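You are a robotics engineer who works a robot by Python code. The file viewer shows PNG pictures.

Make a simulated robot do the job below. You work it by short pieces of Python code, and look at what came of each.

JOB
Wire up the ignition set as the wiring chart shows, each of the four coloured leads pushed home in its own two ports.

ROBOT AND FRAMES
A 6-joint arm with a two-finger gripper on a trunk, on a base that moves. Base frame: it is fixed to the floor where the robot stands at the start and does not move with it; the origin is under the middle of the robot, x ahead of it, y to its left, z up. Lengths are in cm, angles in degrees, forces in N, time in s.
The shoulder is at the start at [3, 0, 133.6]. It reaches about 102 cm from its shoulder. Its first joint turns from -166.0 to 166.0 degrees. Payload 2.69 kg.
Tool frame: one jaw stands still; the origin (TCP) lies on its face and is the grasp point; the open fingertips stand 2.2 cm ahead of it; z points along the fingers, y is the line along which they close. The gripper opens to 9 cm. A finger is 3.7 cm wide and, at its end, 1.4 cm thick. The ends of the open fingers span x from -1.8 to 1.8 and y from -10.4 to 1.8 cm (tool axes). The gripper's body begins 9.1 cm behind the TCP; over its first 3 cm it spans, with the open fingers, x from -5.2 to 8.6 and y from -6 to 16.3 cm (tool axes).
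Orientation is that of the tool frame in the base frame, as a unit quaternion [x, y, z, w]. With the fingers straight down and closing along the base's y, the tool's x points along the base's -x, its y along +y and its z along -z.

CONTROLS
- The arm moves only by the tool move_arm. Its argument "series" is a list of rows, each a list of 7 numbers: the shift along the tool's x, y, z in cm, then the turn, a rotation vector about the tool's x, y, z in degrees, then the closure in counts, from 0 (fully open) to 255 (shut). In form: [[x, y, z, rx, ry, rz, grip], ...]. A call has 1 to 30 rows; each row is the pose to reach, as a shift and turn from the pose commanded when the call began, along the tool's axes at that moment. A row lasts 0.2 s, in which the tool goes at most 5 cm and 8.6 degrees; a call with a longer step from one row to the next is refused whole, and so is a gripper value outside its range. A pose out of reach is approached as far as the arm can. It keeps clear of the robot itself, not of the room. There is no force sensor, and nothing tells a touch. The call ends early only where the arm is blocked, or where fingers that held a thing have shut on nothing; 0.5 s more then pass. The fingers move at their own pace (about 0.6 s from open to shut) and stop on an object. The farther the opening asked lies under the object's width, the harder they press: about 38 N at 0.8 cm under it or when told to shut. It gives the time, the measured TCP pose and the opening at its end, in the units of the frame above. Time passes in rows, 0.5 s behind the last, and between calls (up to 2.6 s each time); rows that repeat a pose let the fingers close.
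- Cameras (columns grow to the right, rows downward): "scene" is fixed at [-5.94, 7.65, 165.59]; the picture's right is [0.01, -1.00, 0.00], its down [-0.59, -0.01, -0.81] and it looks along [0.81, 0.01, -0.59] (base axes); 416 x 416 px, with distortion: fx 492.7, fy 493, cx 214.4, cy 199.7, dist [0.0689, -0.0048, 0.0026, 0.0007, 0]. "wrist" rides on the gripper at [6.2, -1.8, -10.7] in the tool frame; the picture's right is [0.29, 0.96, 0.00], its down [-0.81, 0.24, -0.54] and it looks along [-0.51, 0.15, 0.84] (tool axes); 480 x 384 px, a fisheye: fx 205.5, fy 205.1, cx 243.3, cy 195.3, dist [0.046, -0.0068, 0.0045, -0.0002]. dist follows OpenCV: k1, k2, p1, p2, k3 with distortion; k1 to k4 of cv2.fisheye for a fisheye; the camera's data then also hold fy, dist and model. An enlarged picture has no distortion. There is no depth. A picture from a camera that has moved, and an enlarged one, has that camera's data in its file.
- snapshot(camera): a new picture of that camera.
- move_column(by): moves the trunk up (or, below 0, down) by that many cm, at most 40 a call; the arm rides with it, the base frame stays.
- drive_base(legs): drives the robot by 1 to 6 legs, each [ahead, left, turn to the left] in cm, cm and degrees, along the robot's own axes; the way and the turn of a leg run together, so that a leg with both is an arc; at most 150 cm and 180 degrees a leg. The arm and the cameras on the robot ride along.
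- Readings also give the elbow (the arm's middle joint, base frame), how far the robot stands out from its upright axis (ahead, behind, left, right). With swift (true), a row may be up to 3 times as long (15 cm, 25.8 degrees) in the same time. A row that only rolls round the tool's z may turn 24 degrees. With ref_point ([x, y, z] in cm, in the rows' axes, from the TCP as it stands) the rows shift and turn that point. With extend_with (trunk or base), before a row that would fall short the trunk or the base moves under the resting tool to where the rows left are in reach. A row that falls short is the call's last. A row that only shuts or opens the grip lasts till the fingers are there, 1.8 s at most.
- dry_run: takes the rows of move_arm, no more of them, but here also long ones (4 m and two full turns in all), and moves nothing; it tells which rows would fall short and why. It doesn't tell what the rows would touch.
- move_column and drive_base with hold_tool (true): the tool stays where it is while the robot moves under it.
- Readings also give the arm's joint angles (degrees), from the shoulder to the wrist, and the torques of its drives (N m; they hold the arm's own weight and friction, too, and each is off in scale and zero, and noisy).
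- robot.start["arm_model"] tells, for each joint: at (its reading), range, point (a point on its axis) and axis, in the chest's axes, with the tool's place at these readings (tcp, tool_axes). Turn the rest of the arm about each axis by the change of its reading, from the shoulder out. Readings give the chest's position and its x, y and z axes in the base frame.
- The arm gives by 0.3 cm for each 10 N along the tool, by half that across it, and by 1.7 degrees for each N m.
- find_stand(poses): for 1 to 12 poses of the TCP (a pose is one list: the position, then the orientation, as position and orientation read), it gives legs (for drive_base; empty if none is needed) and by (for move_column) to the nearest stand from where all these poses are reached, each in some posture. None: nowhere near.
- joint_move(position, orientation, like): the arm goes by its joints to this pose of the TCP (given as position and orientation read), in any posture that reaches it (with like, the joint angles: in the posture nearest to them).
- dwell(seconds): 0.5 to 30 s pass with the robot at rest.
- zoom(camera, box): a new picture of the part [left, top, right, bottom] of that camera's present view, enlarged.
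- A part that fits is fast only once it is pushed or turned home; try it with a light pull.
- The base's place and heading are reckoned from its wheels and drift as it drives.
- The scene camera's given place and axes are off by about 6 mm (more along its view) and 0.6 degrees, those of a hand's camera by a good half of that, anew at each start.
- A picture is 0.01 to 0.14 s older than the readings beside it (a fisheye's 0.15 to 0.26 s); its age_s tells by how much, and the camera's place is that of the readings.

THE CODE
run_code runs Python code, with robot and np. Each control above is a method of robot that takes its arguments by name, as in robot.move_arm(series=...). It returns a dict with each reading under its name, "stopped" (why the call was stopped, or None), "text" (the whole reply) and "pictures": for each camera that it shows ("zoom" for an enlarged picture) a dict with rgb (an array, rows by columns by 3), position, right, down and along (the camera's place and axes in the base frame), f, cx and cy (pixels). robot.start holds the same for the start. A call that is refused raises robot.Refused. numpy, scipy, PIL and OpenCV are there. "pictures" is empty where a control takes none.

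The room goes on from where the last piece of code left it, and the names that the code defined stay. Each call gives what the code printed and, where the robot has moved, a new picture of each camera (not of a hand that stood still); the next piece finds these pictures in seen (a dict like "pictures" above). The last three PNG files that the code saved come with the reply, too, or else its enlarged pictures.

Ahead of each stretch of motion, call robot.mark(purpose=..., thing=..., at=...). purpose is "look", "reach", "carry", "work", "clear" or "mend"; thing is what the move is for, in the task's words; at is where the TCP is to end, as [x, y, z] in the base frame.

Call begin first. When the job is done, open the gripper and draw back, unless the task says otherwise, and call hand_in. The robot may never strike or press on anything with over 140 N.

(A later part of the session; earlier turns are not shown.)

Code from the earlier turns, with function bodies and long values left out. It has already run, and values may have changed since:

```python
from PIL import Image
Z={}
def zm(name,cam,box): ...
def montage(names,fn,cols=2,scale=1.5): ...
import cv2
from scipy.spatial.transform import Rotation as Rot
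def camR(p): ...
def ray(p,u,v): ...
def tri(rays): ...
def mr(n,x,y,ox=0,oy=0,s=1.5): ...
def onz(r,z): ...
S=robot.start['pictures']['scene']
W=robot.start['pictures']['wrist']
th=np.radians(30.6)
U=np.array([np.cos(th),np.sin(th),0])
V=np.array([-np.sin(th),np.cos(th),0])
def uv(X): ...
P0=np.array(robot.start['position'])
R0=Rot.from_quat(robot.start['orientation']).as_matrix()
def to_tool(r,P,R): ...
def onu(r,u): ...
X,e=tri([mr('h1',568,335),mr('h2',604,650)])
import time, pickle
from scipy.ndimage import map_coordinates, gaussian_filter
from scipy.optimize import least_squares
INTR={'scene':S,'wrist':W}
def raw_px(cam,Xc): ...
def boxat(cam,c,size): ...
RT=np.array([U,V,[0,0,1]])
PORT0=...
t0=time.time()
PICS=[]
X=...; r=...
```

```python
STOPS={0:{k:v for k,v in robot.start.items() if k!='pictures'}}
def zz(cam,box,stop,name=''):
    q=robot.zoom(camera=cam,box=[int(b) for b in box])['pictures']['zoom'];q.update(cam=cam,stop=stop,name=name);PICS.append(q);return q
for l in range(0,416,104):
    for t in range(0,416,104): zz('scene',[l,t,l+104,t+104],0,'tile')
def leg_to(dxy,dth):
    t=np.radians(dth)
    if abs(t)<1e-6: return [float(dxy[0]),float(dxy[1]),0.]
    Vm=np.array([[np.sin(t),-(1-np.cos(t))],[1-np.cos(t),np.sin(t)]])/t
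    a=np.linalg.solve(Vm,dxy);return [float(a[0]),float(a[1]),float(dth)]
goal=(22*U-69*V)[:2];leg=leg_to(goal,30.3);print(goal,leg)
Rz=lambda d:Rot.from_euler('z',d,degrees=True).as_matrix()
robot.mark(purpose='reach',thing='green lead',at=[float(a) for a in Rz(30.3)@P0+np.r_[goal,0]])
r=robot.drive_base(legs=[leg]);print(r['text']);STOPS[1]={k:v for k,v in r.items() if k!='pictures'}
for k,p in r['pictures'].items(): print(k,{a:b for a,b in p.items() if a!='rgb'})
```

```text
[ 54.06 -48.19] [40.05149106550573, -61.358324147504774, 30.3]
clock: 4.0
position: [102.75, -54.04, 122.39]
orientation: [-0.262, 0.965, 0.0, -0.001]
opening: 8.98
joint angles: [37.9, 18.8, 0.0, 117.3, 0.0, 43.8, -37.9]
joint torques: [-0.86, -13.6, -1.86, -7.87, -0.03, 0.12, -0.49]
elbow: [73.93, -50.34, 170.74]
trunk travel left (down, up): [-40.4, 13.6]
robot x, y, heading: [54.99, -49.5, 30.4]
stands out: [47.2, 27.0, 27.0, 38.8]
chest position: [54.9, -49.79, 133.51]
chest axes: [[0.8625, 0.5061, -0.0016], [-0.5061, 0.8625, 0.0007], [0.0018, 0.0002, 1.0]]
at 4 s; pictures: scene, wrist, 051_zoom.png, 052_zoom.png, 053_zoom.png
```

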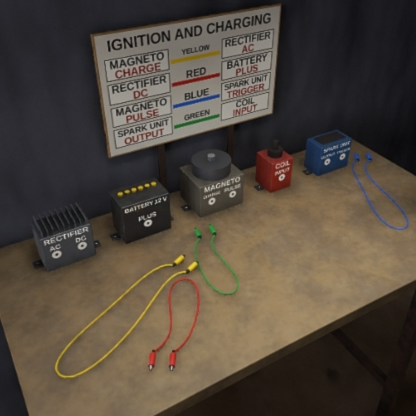

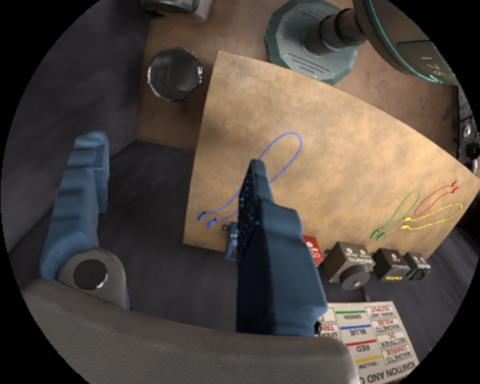

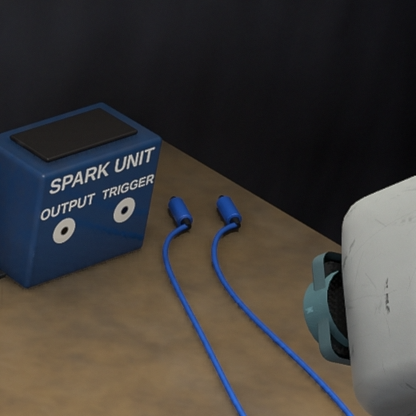

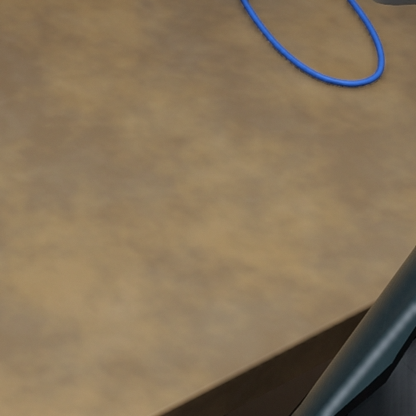

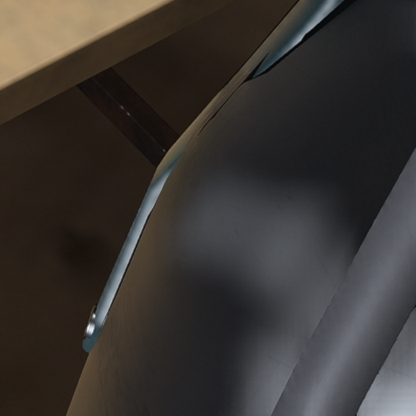

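```python
W1=seen['wrist'];print({a:b for a,b in W1.items() if a!='rgb'});print({a:b for a,b in seen['scene'].items() if a!='rgb'})
def pose(r): return np.array(r['position'],float),Rot.from_quat(r['orientation']).as_matrix()
P1,R1=pose(STOPS[1]);print(R1.T@(W1['position']-P1),np.round(R1.T@camR(W1),4).tolist())
a=[zz('wrist',boxat('wrist',c,s),1,n) for n,c,s in [('green',(380,232),44),('blue',(212,220),50),('mag',(345,255),56),('bat',(403,260),56),('coil',(313,248),48),('chart',(365,335),90)]]
montage([q['rgb'] for q in a],'m.png',cols=3,scale=1)
print([q['f'] for q in a])
```

```text
{'position': array([ 98.37, -58.91, 133.15]), 'right': array([-0.73,  0.68,  0.  ]), 'down': array([0.57, 0.62, 0.54]), 'along': array([ 0.36,  0.39, -0.84]), 'f': 205.5, 'cx': 243.3, 'cy': 195.3, 'fy': 205.1, 'dist': array([ 0.05, -0.01,  0.  , -0.  ]), 'model': 'fisheye', 'age_s': 0.181}
{'position': array([ -5.95,   7.65, 165.59]), 'right': array([ 0.01, -1.  ,  0.  ]), 'down': array([-0.59, -0.01, -0.81]), 'along': array([ 0.81,  0.01, -0.59]), 'f': 492.7, 'cx': 214.4, 'cy': 199.7, 'fy': 493.0, 'dist': array([ 0.07, -0.  ,  0.  ,  0.  ,  0.  ]), 'model': 'radial', 'age_s': 0.072}
[  6.26  -1.98 -10.75] [[0.289, -0.8075, -0.5141], [0.9573, 0.2438, 0.1554], [-0.0001, -0.537, 0.8436]]
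[1359.8, 1790.6, 1239.2, 806.5, 1709.9, 277.8]
at 4 s; pictures: m.png
```

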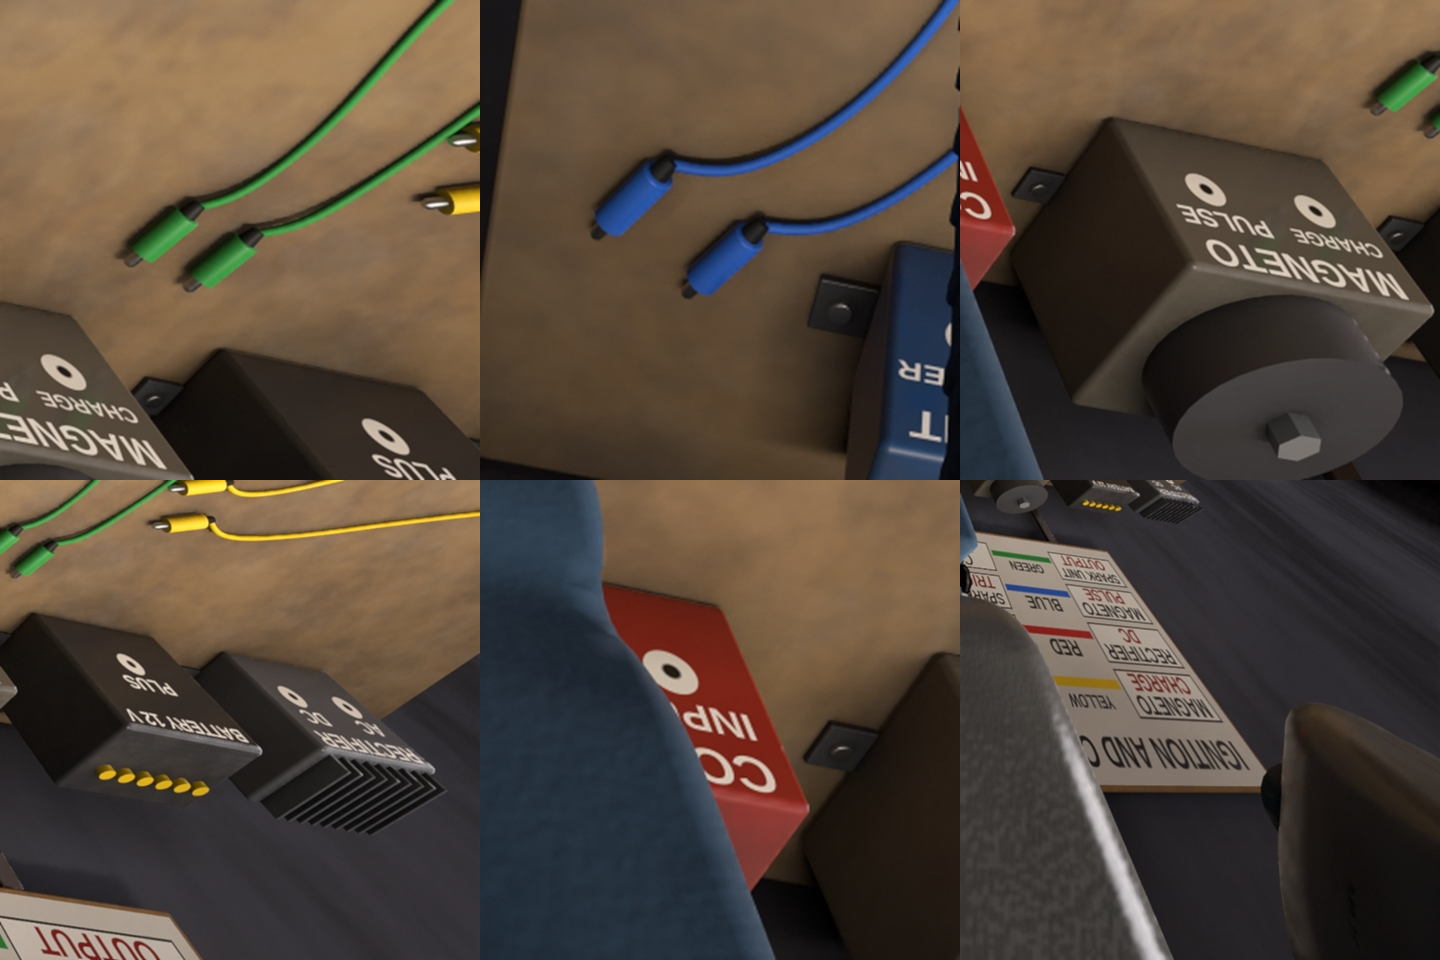

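```python
lib=r'''
import numpy as np, cv2
from scipy.sparse import lil_matrix
def rv2R(v): return Rot.from_rotvec(v).as_matrix()
def R2rv(R): return Rot.from_matrix(R).as_rotvec()
def orth(R):
    u,s,vt=np.linalg.svd(R);return u@vt
def stand_T(k,st=None):
    a=(st or ST)['stand'].get(k,np.zeros(3)); return np.array([a[0],a[1],0.]),rv2R([0,0,a[2]])
def read_tool(stop):
    # mean of the TCP reading and the camera's reading, table axes, odometry frame
    r=STOPS[stop];P,R=pose(r);P=RT@P;R=RT@R
    if 'campos' in r:
        R2=RT@orth(r['camR'])@HE0[1].T;R=R@rv2R(R2rv(R.T@R2)/2);P=(P+RT@r['campos']-R@HE0[0])/2
    return P,R
def init_stop(stop):
    P,R=read_tool(stop);t,Q=stand_T(STOPS[stop]['stand']);ST['tool'][stop]=(Q@P+t,Q@R)
def cam_pose(cam,stop,st=None):
    st=st or ST
    if cam=='scene': return st['scene']
    P,R=st['tool'][stop];return P+R@st['he'][0],R@st['he'][1]
def to_cam(cam,stop,X):
    o,R=cam_pose(cam,stop);return (np.asarray(X,float)-o)@R
def proj(q,X):
    c=to_cam(q['cam'],q['stop'],X);z=np.maximum(c[...,2],1e-6)
    return np.stack([q['f']*c[...,0]/z+q['cx'],q['f']*c[...,1]/z+q['cy']],-1)
def qray(q,u,v):
    o,R=cam_pose(q['cam'],q['stop']);d=R@np.array([(u-q['cx'])/q['f'],(v-q['cy'])/q['f'],1.]);return o,d/np.linalg.norm(d)
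def sample(cam,stop,X):
    out=np.zeros(X.shape[:2]+(3,),np.float32);best=np.zeros(X.shape[:2])
    for q in PICS:
        if q['cam']!=cam or q['stop']!=stop: continue
        p=proj(q,X).astype(np.float32);h,w=q['rgb'].shape[:2]
        m=(p[...,0]>1)&(p[...,0]<w-2)&(p[...,1]>1)&(p[...,1]<h-2)
        if not m.any(): continue
        sc=min(q['f'],1200 if cam=='wrist' else 3000)*(0.3+m.mean())
        m&=best<sc
        if m.any():
            im=cv2.remap(q['rgb'].astype(np.float32),np.clip(p[...,0],-5,2000),np.clip(p[...,1],-5,2000),cv2.INTER_LINEAR);out[m]=im[m];best[m]=sc
    return out,best>0
AX={'face':(np.array([0,-1.,0]),np.array([0,0,-1.])),'table':(np.array([0,-1.,0]),np.array([-1.,0,0]))}
def grid(C,ax,hw,hh,res):
    a,b=ax;nx=int(round(hw/res));ny=int(round(hh/res))
    return np.asarray(C)+np.arange(-nx,nx+1)[None,:,None]*res*a+np.arange(-ny,ny+1)[:,None,None]*res*b
def peak(c):
    _,m,_,(x,y)=cv2.minMaxLoc(c)
    if x in(0,c.shape[1]-1) or y in(0,c.shape[0]-1): return None,0
    n=c[y-1:y+2,x-1:x+2].astype(float);g=np.array([n[1,2]-n[1,0],n[2,1]-n[0,1]])/2
    hxy=(n[2,2]+n[0,0]-n[0,2]-n[2,0])/4;H=np.array([[n[1,2]+n[1,0]-2*n[1,1],hxy],[hxy,n[2,1]+n[0,1]-2*n[1,1]]])
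    try:d=np.clip(-np.linalg.solve(H,g),-1,1)
    except: d=np.zeros(2)
    return np.array([x,y])+d-(np.array(c.shape[::-1])-1)/2,m
def tablemask(im):
    g=cv2.GaussianBlur(im,(0,0),1.0)+1;r=g[...,1]/g[...,0];b=g[...,2]/g[...,0]
    m=(r>0.68)&(r<0.93)&(b>0.36)&(b<0.85)&(g[...,0]>45)
    return cv2.erode(m.astype(np.uint8),np.ones((15,15),np.uint8)).astype(np.float32)
def prep(im,ok,kind):
    if kind=='table':
        m=tablemask(im)*ok;l=np.log(im+4);g=(l[...,0]+l[...,1])/2-0.7*l[...,2]
        B=lambda s:cv2.GaussianBlur(g*m,(0,0),s)/(cv2.GaussianBlur(m,(0,0),s)+1e-3)
        return ((B(2)-B(12))*m).astype(np.float32),m.mean()
    return cv2.GaussianBlur(im.min(2),(0,0),1.2),ok.mean()
def match(n,cam,stop,search):
    L=LM[n];X=ST['lm'][n];kind=L['kind'];ax=AX['table' if kind=='table' else 'face'];res={'table':0.06,'chart':0.05}.get(kind,0.025)
    o,R=cam_pose(*L['ref']);d=R@OBS[(n,)+L['ref']];nn=np.cross(*ax);Xr=o+d*((X-o)@nn)/(d@nn)
    t,f1=prep(*sample(*L['ref'],grid(Xr,ax,L['hw'],L['hh'],res)),kind)
    s,f2=prep(*sample(cam,stop,grid(X,ax,L['hw']+search,L['hh']+search,res)),kind)
    if f1<0.5 or f2<0.5: return None,0
    p,m=peak(cv2.matchTemplate(s,t,cv2.TM_CCOEFF_NORMED))
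    if p is None: return None,0
    return X+res*(p[0]*ax[0]+p[1]*ax[1]),m
def ringfit(n,cam,stop,search,minfrac=0.55):
    X=ST['lm'][n];res=0.02;im,ok=sample(cam,stop,grid(X,AX['face'],1.4+search,1.4+search,res));g=cv2.GaussianBlur(im.min(2),(0,0),1)
    yy,xx=np.mgrid[-62:63,-62:63]*res;rr=np.hypot(xx,yy);t=((rr<RING)&(rr>0.33)).astype(np.float32)
    p,m=peak(cv2.matchTemplate(g,t,cv2.TM_CCOEFF_NORMED))
    if p is None or m<0.45: return None,0
    c=p+(np.array(g.shape[::-1])-1)/2;an=np.linspace(0,2*np.pi,72,endpoint=False);rs=np.arange(RING-0.22,RING+0.22,0.005);pts=[]
    for a in an:
        pr=map_coordinates(g,[c[1]+rs/res*np.sin(a),c[0]+rs/res*np.cos(a)],order=1);hi=pr[:10].mean();lo=pr[-10:].mean()
        if hi-lo<0.4*hi or hi<50: continue
        k=np.argmax(pr<(hi+lo)/2);pts.append([rs[k]*np.cos(a),rs[k]*np.sin(a)])
    if len(pts)<72*minfrac: return None,0
    pts=np.array(pts);f=least_squares(lambda x:np.hypot(*(pts-x[:2]).T)-x[2],[0,0,RING],loss='cauchy',f_scale=0.015)
    if (np.abs(f.fun)<0.05).sum()<72*minfrac or abs(f.x[2]-RING)>0.08: return None,0
    e=p*res+f.x[:2];return X+e[0]*AX['face'][0]+e[1]*AX['face'][1],f.x[2]
def visible(stop,maxd=140):
    out={}
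    for n,L in LM.items():
        X=ST['lm'][n];c=to_cam('wrist',stop,X);D=np.linalg.norm(c)
        if c[2]/D<0.36 or D>maxd: continue
        o,_=cam_pose('wrist',stop);v=(X-o)/D
        if L['kind']=='table':
            if -v[2]<0.4: continue
        elif v[0]<0.25: continue
        p=raw_px('wrist',c)[0]
        if not(5<p[0]<475 and 5<p[1]<379) or GMASK[int(p[1]),int(p[0])]: continue
        out[n]=p
    return out
def capture(stop,maxd=140,size=96):
    vis=visible(stop,maxd);cells=set()
    for n,p in vis.items():
        L=LM[n];a,b=AX['table' if L['kind']=='table' else 'face']
        for i in(-1,0,1):
            for j in(-1,0,1):
                pp=raw_px('wrist',to_cam('wrist',stop,ST['lm'][n]+a*i*(L['hw']+.5)+b*j*(L['hh']+.5)))[0]
                if 0<=pp[0]<480 and 0<=pp[1]<384: cells.add((int(pp[0]//size),int(pp[1]//size)))
    for i,j in cells:
        bs=[[i*size,j*size,(i+1)*size,(j+1)*size]]
        if np.hypot((i+.5)*size-243,(j+.5)*size-195)>170:
            h=size//2;bs=[[i*size+a*h,j*size+b*h,i*size+(a+1)*h,j*size+(b+1)*h] for a in(0,1) for b in(0,1)]
            bs=[b for b in bs if np.hypot(b[0]+h/2-243,b[1]+h/2-195)<245]
        for b in bs:
            try: zz('wrist',b,stop,'tile')
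            except Exception as e: pass
def observe(stop,search=0.8,maxd=140,verbose=False):
    cnt={}
    for k in [k for k in OBS if k[1:]==('wrist',stop) and LM[k[0]].get('ref')!=k[1:]]: del OBS[k]
    for n in visible(stop,maxd):
        kind=LM[n]['kind']
        if LM[n].get('ref')==('wrist',stop): continue
        if kind=='ring':
            if USED.get(n,1e9)<=stop: continue
            X,m=ringfit(n,'wrist',stop,search)
        else:
            X,m=match(n,'wrist',stop,search)
            if m<(0.72 if kind=='table' else 0.92): X=None
        if X is None: continue
        c=to_cam('wrist',stop,X);OBS[(n,'wrist',stop)]=c/np.linalg.norm(c);cnt[kind]=cnt.get(kind,0)+1
        if verbose and kind=='ring': print(n,X-ST['lm'][n],round(m,3))
    return cnt
def ba(only=None,verbose=True):
    stops=list(ST['tool']) if only is None else [only]
    keys=[k for k in OBS if only is None or k[1:]==('wrist',only)]
    if only is None:
        cn={}
        for k in keys: cn[k[0]]=cn.get(k[0],0)+1
        keys=[k for k in keys if cn[k[0]]>1]
    names=sorted({k[0] for k in keys});ni={n:i for i,n in enumerate(names)};si={s:i for i,s in enumerate(stops)}
    stands=[k for k in ST['stand'] if k!=1];ns=len(stops)
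    li=np.array([ni[k[0]] for k in keys],int);ci=np.array([si[k[2]] if k[1]=='wrist' else ns for k in keys],int)
    D=np.array([OBS[k] for k in keys]).reshape(-1,3);E1=np.cross(D,[0,1,0.01]);E1/=np.linalg.norm(E1,axis=1)[:,None];E2=np.cross(D,E1)
    sl=np.array([{'table':0.04,'chart':0.015}.get(LM[k[0]]['kind'],0.008) for k in keys]);sa=np.array([4e-4 if k[1]=='wrist' else 1e-4 for k in keys])
    X0=np.array([ST['lm'][n] for n in names]).reshape(-1,3);TP=np.array([ST['tool'][s][0] for s in stops]);TR=np.array([ST['tool'][s][1] for s in stops])
    RD=[read_tool(s) for s in stops];RP=np.array([a for a,b in RD]);RR=np.array([b for a,b in RD])
    tb=np.array([LM[n]['kind']=='table' for n in names],bool)
    g0=6*ns;l0=g0+13+3*len(stands);N=l0+3*len(names)
    def unpack(x):
        t=x[:g0].reshape(-1,6);g=x[g0:l0]
        st={'he':(ST['he'][0]+g[0:3],rv2R(g[3:6]/50)@ST['he'][1]),'scene':(ST['scene'][0]+g[6:9],rv2R(g[9:12]/50)@ST['scene'][1]),'zt':ST['zt']+g[12],'stand':dict(ST['stand'])}
        for i,k in enumerate(stands): st['stand'][k]=ST['stand'][k]+g[13+3*i:16+3*i]*[1,1,.02]
        return st,TP+t[:,:3],rv2R(t[:,3:]/50)@TR,X0+x[l0:].reshape(-1,3)
    def fun(x,parts=False):
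        if only is not None: x=np.r_[x,np.zeros(N-6)]
        st,P,R,X=unpack(x);co=np.vstack([P+R@st['he'][0],st['scene'][0]]);cR=np.concatenate([R@st['he'][1],st['scene'][1][None]])
        c=np.einsum('ni,nij->nj',X[li]-co[ci],cR[ci]);d=np.linalg.norm(c,axis=1);sg=np.hypot(sl,sa*d)
        e=np.c_[(c*E1).sum(1),(c*E2).sum(1)]/sg[:,None];n2=(e**2).sum(1)+1e-12;er=e*np.sqrt(4*np.log1p(n2/4)/n2)[:,None]
        TT={k:stand_T(k,st) for k in st['stand']};tt=np.array([TT[STOPS[s]['stand']][0] for s in stops]);Q=np.array([TT[STOPS[s]['stand']][1] for s in stops])
        ep=P-(np.einsum('nij,nj->ni',Q,RP)+tt);eo=np.degrees(R2rv(R@np.transpose(Q@RR,(0,2,1))))
        t0,Q0=TT[0]
        pr=np.r_[(st['he'][0]-HE0[0])/0.3,np.degrees(R2rv(st['he'][1]@HE0[1].T))/0.35,(st['scene'][0]-Q0@SC0[0]-t0)/0.7,np.degrees(R2rv(st['scene'][1]@(Q0@SC0[1]).T))/0.6]
        if parts: return e,ep,eo
        return np.r_[er.ravel(),np.c_[ep/SIGP,eo/SIGO].ravel(),pr,(X[tb,2]-st['zt'])/0.005]
    n=6 if only is not None else N;x=np.zeros(n);lam=1e-3;f=fun(x);no=2*len(keys)
    for it in range(40):
        J=np.zeros((len(f),n));h=1e-5
        def df(idx):
            y=x.copy();y[idx]+=h;return (fun(y)-f)/h
        if only is not None:
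            for j in range(6): J[:,j]=df([j])
        else:
            rs=np.r_[np.repeat(ci,2),np.repeat(np.arange(ns),6)];ok=np.where(rs<ns)[0]
            for j in range(6): J[ok,6*rs[ok]+j]=df(np.arange(j,g0,6))[ok]
            for j in range(g0,l0): J[:,j]=df([j])
            rows=np.r_[np.arange(no),no+6*ns+12+np.arange(tb.sum())];cl=np.r_[np.repeat(li,2),np.where(tb)[0]]
            for j in range(3): J[rows,l0+3*cl+j]=df(np.arange(l0+j,N,3))[rows]
        H=J.T@J;gq=J.T@f
        for tr in range(8):
            dx=-np.linalg.solve(H+lam*np.eye(n),gq);f2=fun(x+dx)
            if f2@f2<f@f: break
            lam*=10
        else: break
        done=f@f-f2@f2<1e-3;x=x+dx;f=f2;lam=max(lam/10,1e-4)
        if done: break
    e,ep,eo=fun(x,True);sd=np.sqrt(np.diag(np.linalg.inv(H+1e-6*np.eye(n))))
    st,P,R,X=unpack(np.r_[x,np.zeros(N-n)])
    for s in stops: ST['tool'][s]=(P[si[s]],R[si[s]])
    if only is None:
        ST.update(st)
        for nme in names: ST['lm'][nme]=X[ni[nme]]
        for nme,L in LM.items():
            if nme not in ni and 'ref' in L:
                o,Rc=cam_pose(*L['ref']);d=Rc@OBS[(nme,)+L['ref']]
                if L['kind']=='table': ST['lm'][nme]=o+d*(ST['zt']-o[2])/d[2]
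                else:
                    us=[ST['lm'][m][0] for m in names if LM[m].get('dev')==L['dev']]
                    if us: ST['lm'][nme]=o+d*(np.median(us)-o[0])/d[0]
    if verbose:
        en=np.linalg.norm(e,axis=1);print('obs',len(keys),'median err',np.round(np.median(en),2) if len(en) else None,'outliers',(en>4).sum())
        for s in stops[-4:]: print(' stop',s,'tool',P[si[s]],'minus reading',ep[si[s]],eo[si[s]],'sd',sd[6*si[s]:6*si[s]+3])
        if only is None: print(' he',ST['he'][0],np.degrees(R2rv(ST['he'][1]@HE0[1].T)),'sd',sd[g0:g0+3],'zt',round(ST['zt'],2),'stand',{k:v*[1,1,57.3] for k,v in ST['stand'].items()})
    return keys,e
'''
open('lib.py','w').write(lib);exec(lib)
HE0=(np.array([6.19,-1.84,-10.72]),orth(R0.T@camR(W)+R1.T@camR(W1)))
SC0=(RT@S['position'],RT@orth(camR(S)));SIGP=0.07;SIGO=0.1;RING=1.0;USED={}
STOPS[0].update(stand=0,campos=W['position'],camR=camR(W));STOPS[1].update(stand=1,campos=W1['position'],camR=camR(W1))
ST={'he':HE0,'scene':SC0,'stand':{0:np.zeros(3),1:np.zeros(3)},'tool':{},'lm':{},'zt':84.};init_stop(0);init_stop(1)
GMASK=np.zeros((384,480),np.uint8)
cv2.fillPoly(GMASK,[np.array([(252,160),(264,163),(274,204),(298,211),(327,308),(320,335),(350,345),(360,384),(0,384),(0,290),(30,277),(130,312),(238,330),(238,200)],np.int32)],1)
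LM={};OBS={}
DEV=dict(AC='rect',DC='rect',PLUS='bat',CHARGE='mag',PULSE='mag',INPUT='coil',OUTPUT='su',TRIGGER='su')
for n,X in PORT0.items():
    LM[n]=dict(kind='ring',hw=1.3,hh=1.3,dev=DEV[n]);ST['lm'][n]=np.array(X,float)
    Xf,rad=ringfit(n,'scene',0,1.0);print(n,Xf,rad)
    ST['lm'][n]=Xf;c=to_cam('scene',0,Xf);OBS[(n,'scene',0)]=c/np.linalg.norm(c)
im,_=sample('scene',0,grid([91.2,-45,90],AX['face'],50,8,0.0625));im2,_=sample('scene',0,grid([77,-45,84],AX['table'],64,34,0.08))
Image.fromarray(np.vstack([im,im2]).astype(np.uint8)).save('m.png')
```

```text
AC [91.5  -1.27 87.76] 1.0703401090767366
DC [91.5  -7.24 87.8 ] 1.0627590461113623
PLUS [ 91.3  -24.06  88.08] 1.058345325503428
CHARGE [ 91.2  -42.46  88.28] 1.053201146445864
PULSE [ 91.2  -48.94  88.32] 1.0513767024301155
INPUT [ 91.1  -65.19  88.52] 1.0493640337228123
OUTPUT [ 91.1  -81.72  88.64] 1.0558969484489926
TRIGGER [ 91.   -87.43  88.77] 1.0476769850753307
at 4 s; pictures: m.png
```

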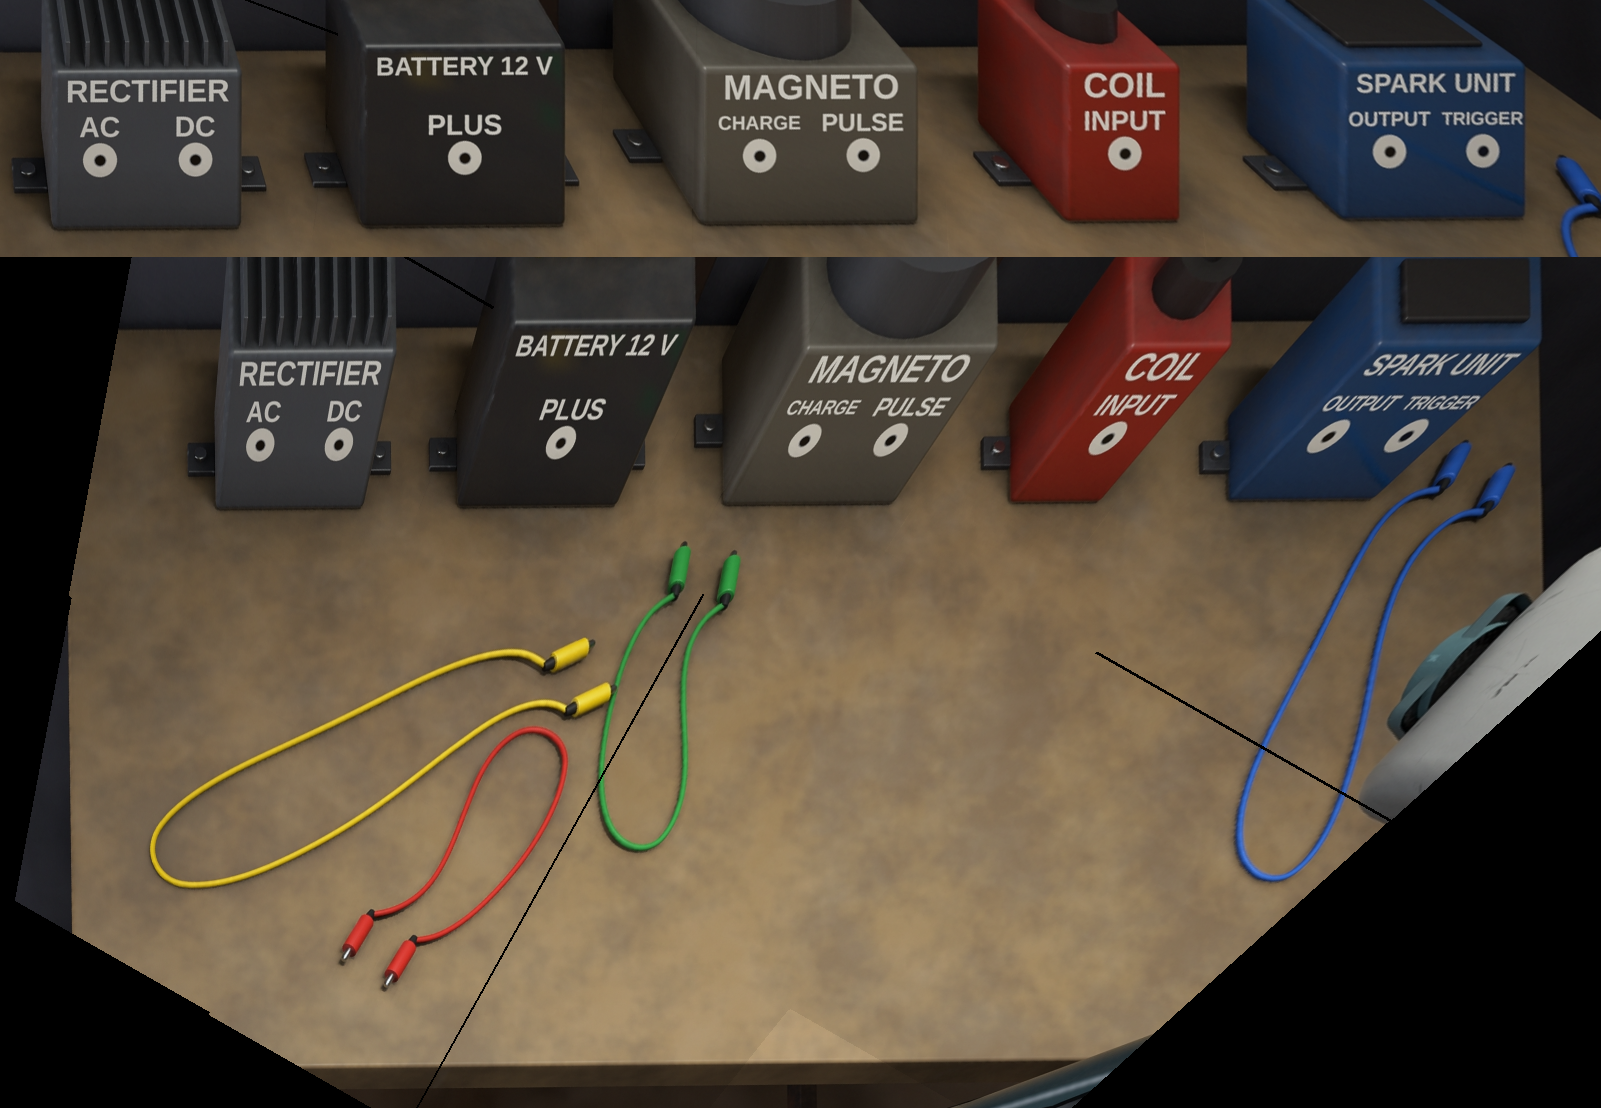

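```python
RING=1.05
for l in range(0,313,78):
    for t in range(0,313,78): zz('scene',[l,t,l+104,t+104],1,'tile')
def addlm(n,kind,X,hw,hh,ref,dev=None):
    LM[n]=dict(kind=kind,hw=hw,hh=hh,ref=ref,dev=dev);ST['lm'][n]=np.array(X,float);c=to_cam(*ref,X);OBS[(n,)+ref]=c/np.linalg.norm(c)
UD=dict(rect=91.5,bat=91.3,mag=91.2,coil=91.1,su=91.0)
words=dict(rect=[(68,228,91,4),(80,120,127,1),(175,215,126,1)],bat=[(377,552,66,4),(428,502,125,2)],mag=[(724,898,87,4),(718,800,123,2),(822,903,122,2)],coil=[(1084,1165,85,2),(1084,1165,121,2)],su=[(1357,1515,83,4),(1349,1430,119,2),(1442,1520,118,2)])
for dev,ws in words.items():
    k=0
    for x0,x1,y,n in ws:
        for i in range(n):
            x=x0+(x1-x0)*(i+.5)/n;X=np.array([91.2,-45-(x-800)*.0625,90-(y-128)*.0625]);o=ST['scene'][0];X=o+(X-o)*(UD[dev]-o[0])/(X[0]-o[0])
            addlm(f'{dev}{k}','face',X,1.1,0.85,('scene',0),dev);k+=1
for v in(-26,-33,-58,-65):
    for z in(106,112,118,124): addlm(f'c{v}_{z}','chart',[104.2,v,z],2.5,2,('scene',1),'chart')
for u in(52,59,66,73,80,86):
    for v in range(7,-100,-7):
        X=[u,v,84.];im,ok=sample('scene',1,grid(X,AX['table'],3.3,3.3,0.06))
        if (tablemask(im)*ok).mean()>0.7: addlm(f't{u}_{v}','table',X,3.3,3.3,('scene',1))
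print(len(LM))
print(observe(0,2.0,verbose=True));ba()
capture(1)
print(observe(1,2.8,verbose=True))
im,_=sample('wrist',1,grid([91.2,-45,90],AX['face'],50,8,0.0625));im2,_=sample('wrist',1,grid([77,-45,84],AX['table'],64,34,0.08))
Image.fromarray(np.vstack([im,im2]).astype(np.uint8)).save('m.png')
```

```text
131
AC [ 0.   -0.39  1.15] 1.07
DC [ 0.   -0.4   1.14] 1.063
PLUS [ 0.   -0.51  1.07] 1.055
OUTPUT [ 0.   -0.33  0.98] 1.056
TRIGGER [ 0.   -0.33  0.95] 1.046
{'ring': 5, 'face': 19, 'table': 18}
obs 84 median err 0.09 outliers 0
 stop 0 tool [ 18.18 -43.08 122.43] minus reading [-0.  0. -0.] [-0.01 -0.    0.  ] sd [147.83 180.43   0.07]
 stop 1 tool [ 60.9  -98.89 122.41] minus reading [0. 0. 0.] [0. 0. 0.] sd [0.07 0.07 0.07]
 he [  6.25  -1.85 -10.67] [ 0.1  -0.06 -0.01] sd [0.29 0.29 0.29] zt 83.95 stand {0: array([-1.05,  1.39, -0.39]), 1: array([0., 0., 0.])}
DC [0.   2.14 0.96] 1.082
PULSE [0.   2.48 2.23] 1.036
{'ring': 2, 'table': 66}
at 4 s; pictures: m.png
```

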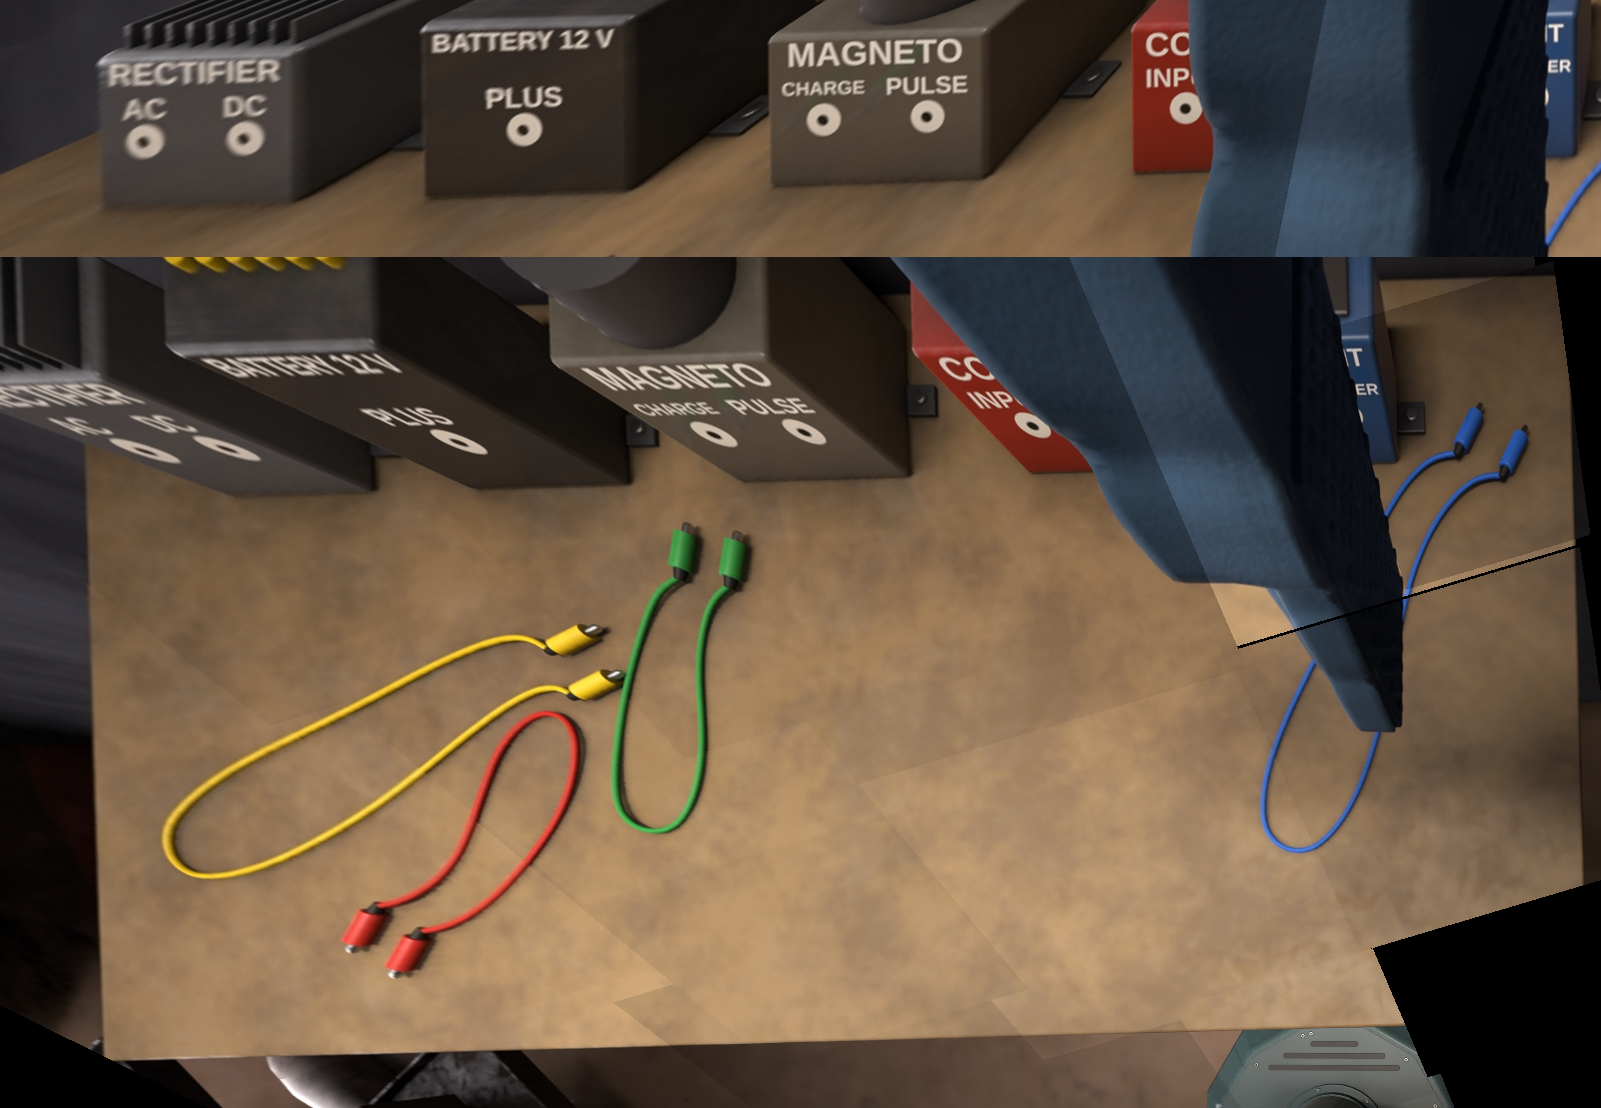

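```python
for n in('DC','PULSE'): del OBS[(n,'wrist',1)]
ba()
for it in range(2):
    print(observe(0,0.8),observe(1,0.8));ba()
def realign(dth):
    global RT,U,V,SC0,th
    Q=Rz(-dth);RT=Q@RT;U,V=RT[0],RT[1];th+=np.radians(dth);SC0=(Q@SC0[0],Q@SC0[1]);ST['scene']=(Q@ST['scene'][0],Q@ST['scene'][1])
    for s,(P,R) in ST['tool'].items(): ST['tool'][s]=(Q@P,Q@R)
    for n in ST['lm']: ST['lm'][n]=Q@ST['lm'][n]
    for k,a in ST['stand'].items(): ST['stand'][k]=np.r_[Q[:2,:2]@a[:2],a[2]]
A=np.array([ST['lm'][n] for n in PORT0]);k=np.polyfit(A[:,1],A[:,0],1)[0];realign(-np.degrees(np.arctan(k)));print(np.degrees(th))
print(observe(0,0.5),observe(1,0.5,verbose=True));keys,e=ba()
for n in PORT0: print(n,ST['lm'][n])
for kind in('ring','face','table','chart'):
    m=np.array([LM[k[0]]['kind']==kind for k in keys]);print(kind,m.sum(),np.median(np.linalg.norm(e[m],axis=1)))
print(np.array([ST['lm'][n][0] for n in LM if LM[n]['kind']=='face']))
im2,_=sample('wrist',1,grid([85,-38,ST['zt']+.65],AX['table'],7,7,0.02));im,_=sample('scene',0,grid([85,-38,ST['zt']+.65],AX['table'],7,7,0.02))
Image.fromarray(np.hstack([im,im2]).astype(np.uint8)).save('m.png')
```

```text
obs 206 median err 0.16 outliers 0
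 stop 0 tool [ 19.97 -45.98 122.43] minus reading [-0.  0. -0.] [-0.06 -0.    0.  ] sd [0.58 0.81 0.06]
 stop 1 tool [ 60.9  -98.89 122.41] minus reading [0. 0. 0.] [0.05 0.03 0.  ] sd [0.07 0.07 0.06]
 he [  6.26  -1.85 -10.68] [ 0.07  0.01 -0.02] sd [0.29 0.29 0.28] zt 83.97 stand {0: array([-0.11, -1.88,  0.7 ]), 1: array([0., 0., 0.])}
{'ring': 5, 'face': 19, 'table': 21} {'ring': 3, 'face': 1, 'table': 69}
obs 217 median err 0.16 outliers 0
 stop 0 tool [ 19.93 -46.   122.43] minus reading [-0.  0.  0.] [-0.07 -0.02  0.  ] sd [0.57 0.79 0.06]
 stop 1 tool [ 60.9  -98.89 122.4 ] minus reading [ 0.  0. -0.] [0.05 0.05 0.  ] sd [0.07 0.07 0.06]
 he [  6.26  -1.86 -10.68] [ 0.06  0.   -0.03] sd [0.29 0.29 0.28] zt 84.01 stand {0: array([-0.14, -1.91,  0.7 ]), 1: array([0., 0., 0.])}
{'ring': 5, 'face': 19, 'table': 22} {'ring': 3, 'face': 1, 'table': 69}
obs 218 median err 0.16 outliers 0
 stop 0 tool [ 19.93 -46.   122.43] minus reading [-0.  0. -0.] [-0.07 -0.02  0.  ] sd [0.57 0.79 0.06]
 stop 1 tool [ 60.9  -98.89 122.4 ] minus reading [ 0.  0. -0.] [0.05 0.05 0.  ] sd [0.07 0.07 0.06]
 he [  6.26  -1.86 -10.68] [ 0.06  0.   -0.03] sd [0.29 0.29 0.28] zt 84.01 stand {0: array([-0.14, -1.91,  0.7 ]), 1: array([0., 0., 0.])}
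31.84184623209275
AC [ 0.   -0.04  0.01] 1.077
DC [ 0.   -0.01 -0.  ] 1.074
PLUS [ 0.    0.01 -0.  ] 1.075
{'ring': 5, 'face': 19, 'table': 23} {'ring': 3, 'face': 2, 'table': 69}
obs 221 median err 0.16 outliers 0
 stop 0 tool [ 18.93 -46.42 122.43] minus reading [-0.  0. -0.] [-0.07 -0.02  0.  ] sd [0.56 0.8  0.06]
 stop 1 tool [  58.74 -100.18  122.4 ] minus reading [ 0.  0. -0.] [0.05 0.05 0.  ] sd [0.07 0.07 0.06]
 he [  6.26  -1.85 -10.68] [ 0.06 -0.   -0.03] sd [0.29 0.29 0.28] zt 84.01 stand {0: array([-0.18, -1.9 ,  0.7 ]), 1: array([0., 0., 0.])}
AC [91.66 -4.2  88.49]
DC [ 91.71 -10.18  88.49]
PLUS [ 91.81 -27.12  88.48]
CHARGE [ 90.26 -44.42  88.28]
PULSE [ 90.12 -50.91  88.32]
INPUT [ 89.67 -67.15  88.52]
OUTPUT [ 92.17 -85.9   88.47]
TRIGGER [ 92.21 -91.89  88.47]
ring 13 0.06784129109389476
face 41 0.022292789136534708
table 167 0.21111536143632917
numpy/_core/fromnumeric.py:3860: RuntimeWarning: Mean of empty slice.
  return _methods._mean(a, axis=axis, dtype=dtype,
numpy/_core/_methods.py:144: RuntimeWarning: invalid value encountered in scalar divide
  ret = ret.dtype.type(ret / rcount)
chart 0 nan
[91.65 91.67 91.68 91.69 91.66 91.69 91.8  91.81 91.83 91.81 91.81 91.81 90.28 90.22 90.16 90.1  90.29 90.23 90.15 90.09 89.69 89.64 89.69 89.64
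 92.16 92.18 92.19 92.21 92.16 92.18 92.2  92.21]
at 4 s; pictures: m.png
```

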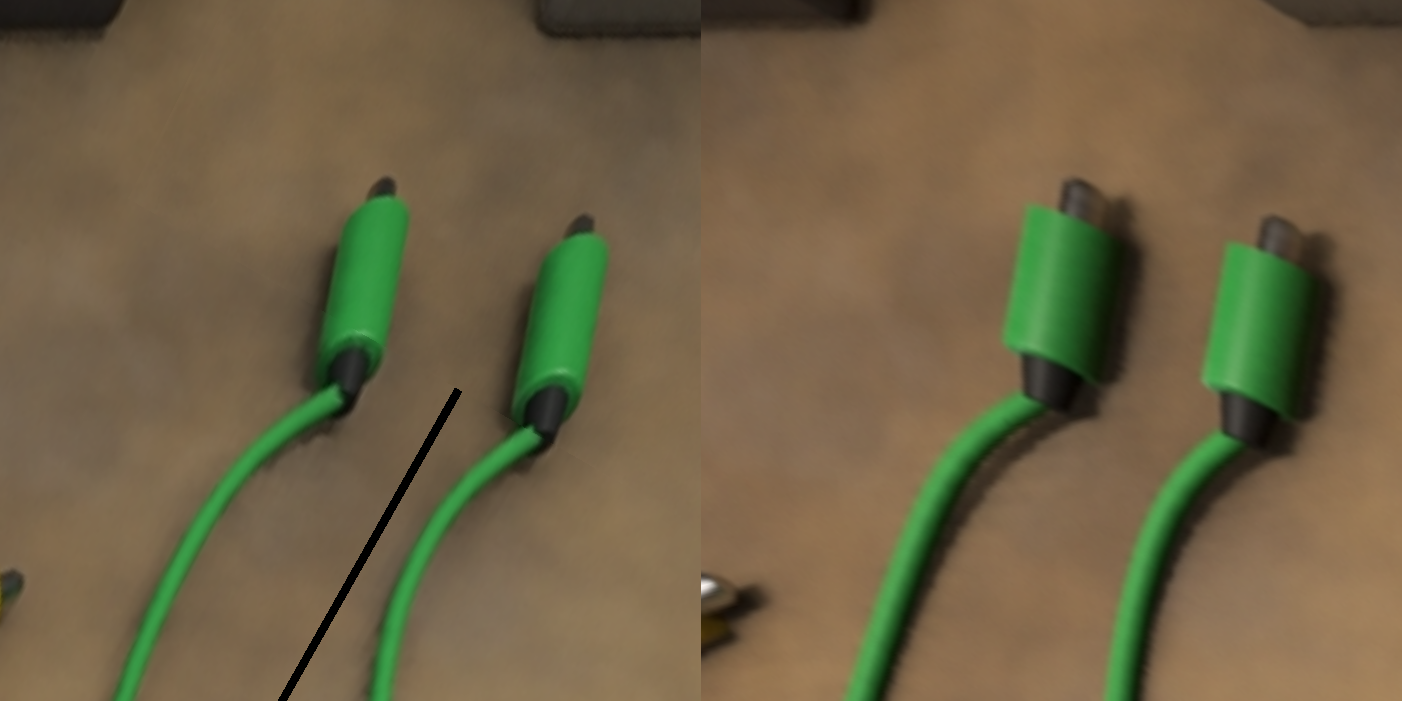

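```python
for n,L in LM.items():
    if L.get('dev') in('mag','coil','chart'):
        ref=L.get('ref',('scene',0));o,R=ST['scene'];d=R@OBS[(n,)+ref];ST['lm'][n]=o+d*((104.8 if L['dev']=='chart' else 91.95)-o[0])/d[0]
lib=lib.replace("{'table':0.04,'chart':0.015}.get(LM[k[0]]['kind'],0.008)","{'table':0.02,'chart':0.01}.get(LM[k[0]]['kind'],0.005)").replace("4e-4 if k[1]=='wrist' else 1e-4","1.5e-4 if k[1]=='wrist' else 0.5e-4");exec(lib)
RING=1.06
for it in range(2):
    print(observe(0,0.8),observe(1,0.8));ba(verbose=False)
A=np.array([ST['lm'][n] for n in PORT0]);k=np.polyfit(A[:,1],A[:,0],1)[0];realign(-np.degrees(np.arctan(k)));print(np.degrees(th))
print(observe(0,0.5),observe(1,0.5));keys,e=ba()
for n in PORT0: print(n,ST['lm'][n])
lib2=r'''
def colscore(rgb,col):
    g=cv2.GaussianBlur(rgb.astype(np.float32),(0,0),0.8);R,G,B=g[...,0],g[...,1],g[...,2];s=R+G+B+25
    return {'green':(G-(R+B)/2)/s-0.16,'blue':(B-R)/s-0.13,'red':(R-1.25*G)/s-0.2,'yellow':((R+G)/2-1.5*B)/s-0.15}[col]
def axis(yaw,pit): 
    y,p=np.radians([yaw,pit]);return np.array([np.cos(y)*np.cos(p),np.sin(y)*np.cos(p),np.sin(p)])
def circ(C,a,r,n=40):
    e=np.cross(a,[0.01,0.02,1]);e/=np.linalg.norm(e);f=np.cross(a,e);t=np.linspace(0,2*np.pi,n,endpoint=False)[:,None];return C+r*(np.cos(t)*e+np.sin(t)*f)
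def bodypts(C,a,r,L): return np.vstack([circ(C+a*L/2,a,r-0.03),circ(C+a*(L/2-.06),a,r),circ(C-a*(L/2-.06),a,r),circ(C-a*L/2,a,r-0.03)])
def hulld(pts,P):
    idx=cv2.convexHull(P.astype(np.float32),returnPoints=False)[:,0];H=P[idx];E=np.roll(H,-1,0)-H;N=np.c_[E[:,1],-E[:,0]];N/=np.linalg.norm(N,axis=1)[:,None]+1e-12
    if ((H.mean(0)-H)*N).sum(1).mean()>0: N=-N
    return (pts@N.T-(H*N).sum(1)).max(1)
def edgepts(q,col):
    s=cv2.resize(colscore(q['rgb'],col),None,fx=3,fy=3,interpolation=cv2.INTER_LINEAR);cs,_=cv2.findContours((s>0).astype(np.uint8),cv2.RETR_EXTERNAL,cv2.CHAIN_APPROX_NONE)
    p=(np.vstack([c[:,0] for c in cs if len(c)>60])[::3]+.5)/3-.5;h,w=q['rgb'].shape[:2]
    return p[(p[:,0]>2)&(p[:,1]>2)&(p[:,0]<w-3)&(p[:,1]<h-3)]
def plugfit(qs,col,x0,free=(0,1,3),gates=(0.5,0.25,0.12)):
    x=np.array(x0,float);free=list(free);E=[edgepts(q,col) for q in qs]
    sc=[to_cam(q['cam'],q['stop'],x[:3])[2]/q['f'] for q in qs]
    def res(x,E):
        B=bodypts(x[:3],axis(x[3],x[4]),x[5],x[6]);return [hulld(e,proj(q,B))*s for q,e,s in zip(qs,E,sc)]
    for g in gates:
        E2=[e[np.abs(d)<g] for e,d in zip(E,res(x,E))];w=[1/np.sqrt(max(len(e),1)) for e in E2]
        def fun(y):
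            z=x.copy();z[free]=y;c=g/5
            return np.concatenate([np.sign(d)*c*np.sqrt(np.log1p((d/c)**2))*k for d,k in zip(res(z,E2),w)])
        x[free]=least_squares(fun,x[free],diff_step=None,x_scale=np.array([1,1,1,30,30,1,1])[free]).x
    print(col,'fit',x,'n',[len(e) for e in E2],'med mm',[round(10*float(np.median(np.abs(d))),2) for d in res(x,E2)])
    return x
def drawplug(q,x=None,pts=(),C=None,a=None,lines=()):
    im=q['rgb'].copy()
    def pl(P,c,closed=True): cv2.polylines(im,[np.round(np.clip(proj(q,P),-3000,3000)*16).astype(np.int32)],closed,c,1,cv2.LINE_AA,4)
    if x is not None: C=x[:3];a=axis(x[3],x[4])
    if C is not None:
        r,L=(x[5],x[6]) if x is not None else (PR,PL)
        pl(circ(C+a*L/2,a,r),(255,255,255));pl(circ(C-a*L/2,a,r),(255,255,255));pl(np.array([C-a*(L/2+BOOT),C+a*(L/2+PIN)]),(255,0,255),False)
    for P in lines: pl(np.array(P),(0,255,255),False)
    for p in pts:
        u=proj(q,np.array(p));cv2.circle(im,tuple(np.round(np.clip(u,-3000,3000)*16).astype(int).tolist()),32,(0,255,255),1,cv2.LINE_AA,4)
    return im
def look(cam,stop,X,cm,name='',minsize=None):
    c=to_cam(cam,stop,X);p=raw_px(cam,c)[0];s=int(np.clip(cm/np.linalg.norm(c)*INTR[cam]['f'],minsize or 36,200));return zz(cam,boxat(cam,p,s),stop,name)
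'''
exec(lib2);PIN=1.0;BOOT=0.8;PR=0.65;PL=2.8
zt=ST['zt'];PLUG={};ims=[]
for n,col,px in [('gR','green',(380-3,232)),('gL','green',None)]: pass
def guess(zn,tip,tail,ox,oy):
    q=dict(Z[zn],cam='scene',stop=0);f=lambda p:onz(qray(q,(p[0]-ox)/1.5,(p[1]-oy)/1.5),zt+.65);a,b=f(tip),f(tail);d=a-b
    return np.r_[(a+b)/2,np.degrees(np.arctan2(d[1],d[0])),0,PR,PL]
G=dict(gL=('green',guess('yel0',(1026,160),(1076,252),624,0)),gR=('green',guess('yel0',(1157,132),(1208,223),624,0)),bL=('blue',guess('blu0',(399,922),(433,986),0,624)),bR=('blue',guess('blu0',(507,919),(543,985),0,624)),
 yL=('yellow',guess('yel0',(931,404),(829,494),624,0)),yR=('yellow',guess('yel0',(1050,462),(948,554),624,0)),rR=('red',guess('red0',(203,403),(226,224),0,0)),rL=('red',guess('red0',(386,407),(405,228),0,0)))
PQ={}
for n,(col,x) in G.items():
    qs=[look('scene',1,x[:3],8),look('wrist',1,x[:3],8,minsize=28)];PQ[n]=qs
    x=plugfit(qs,col,x,free=(0,1,2,3,5,6));PLUG[n]=x;ims+=[drawplug(q,x) for q in qs]
montage(ims,'m.png',cols=4,scale=0.85)
```

```text
{'ring': 5, 'face': 19, 'table': 22} {'ring': 6, 'face': 12, 'chart': 8, 'table': 69}
{'ring': 5, 'face': 19, 'table': 22} {'ring': 6, 'face': 12, 'chart': 8, 'table': 69}
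32.17667402050661
{'ring': 5, 'face': 19, 'table': 23} {'ring': 6, 'face': 12, 'chart': 8, 'table': 69}
obs 263 median err 0.34 outliers 0
 stop 0 tool [ 18.75 -46.68 122.44] minus reading [-0.  0.  0.] [-0.09 -0.03  0.  ] sd [0.56 0.77 0.06]
 stop 1 tool [  58.15 -100.52  122.4 ] minus reading [ 0.  0. -0.] [0.06 0.06 0.  ] sd [0.07 0.07 0.06]
 he [  6.28  -1.82 -10.69] [ 0.05 -0.   -0.02] sd [0.29 0.29 0.28] zt 84.21 stand {0: array([-0.09, -2.05,  0.68]), 1: array([0., 0., 0.])}
AC [91.5  -5.02 88.67]
DC [ 91.5  -10.98  88.67]
PLUS [ 91.5  -27.87  88.66]
CHARGE [ 91.47 -46.43  88.67]
PULSE [ 91.47 -52.99  88.68]
INPUT [ 91.48 -69.56  88.68]
OUTPUT [ 91.5  -86.46  88.66]
TRIGGER [ 91.51 -92.43  88.65]
green fit [ 85.78 -38.92  84.88 -10.78   0.     0.58   2.69] n [281, 182] med mm [0.16, 0.13]
green fit [ 85.01 -42.86  84.89 -10.9    0.     0.58   2.69] n [275, 181] med mm [0.19, 0.13]
blue fit [  93.51 -100.96   84.88  -28.18    0.      0.59    2.77] n [197, 162] med mm [0.17, 0.08]
blue fit [  91.55 -104.36   84.87  -28.4     0.      0.6     3.08] n [201, 169] med mm [0.19, 0.11]
yellow fit [ 79.05 -29.99  84.9  -64.95   0.     0.63   2.73] n [297, 245] med mm [0.16, 0.12]
yellow fit [ 75.45 -31.68  84.9  -65.04   0.     0.63   2.74] n [284, 253] med mm [0.2, 0.16]
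red fit [ 56.88 -12.9   84.84 147.7    0.     0.59   2.76] n [412, 200] med mm [0.08, 0.07]
red fit [ 54.8  -16.25  84.85 147.78   0.     0.59   2.76] n [403, 202] med mm [0.08, 0.08]
at 4 s; pictures: m.png
```

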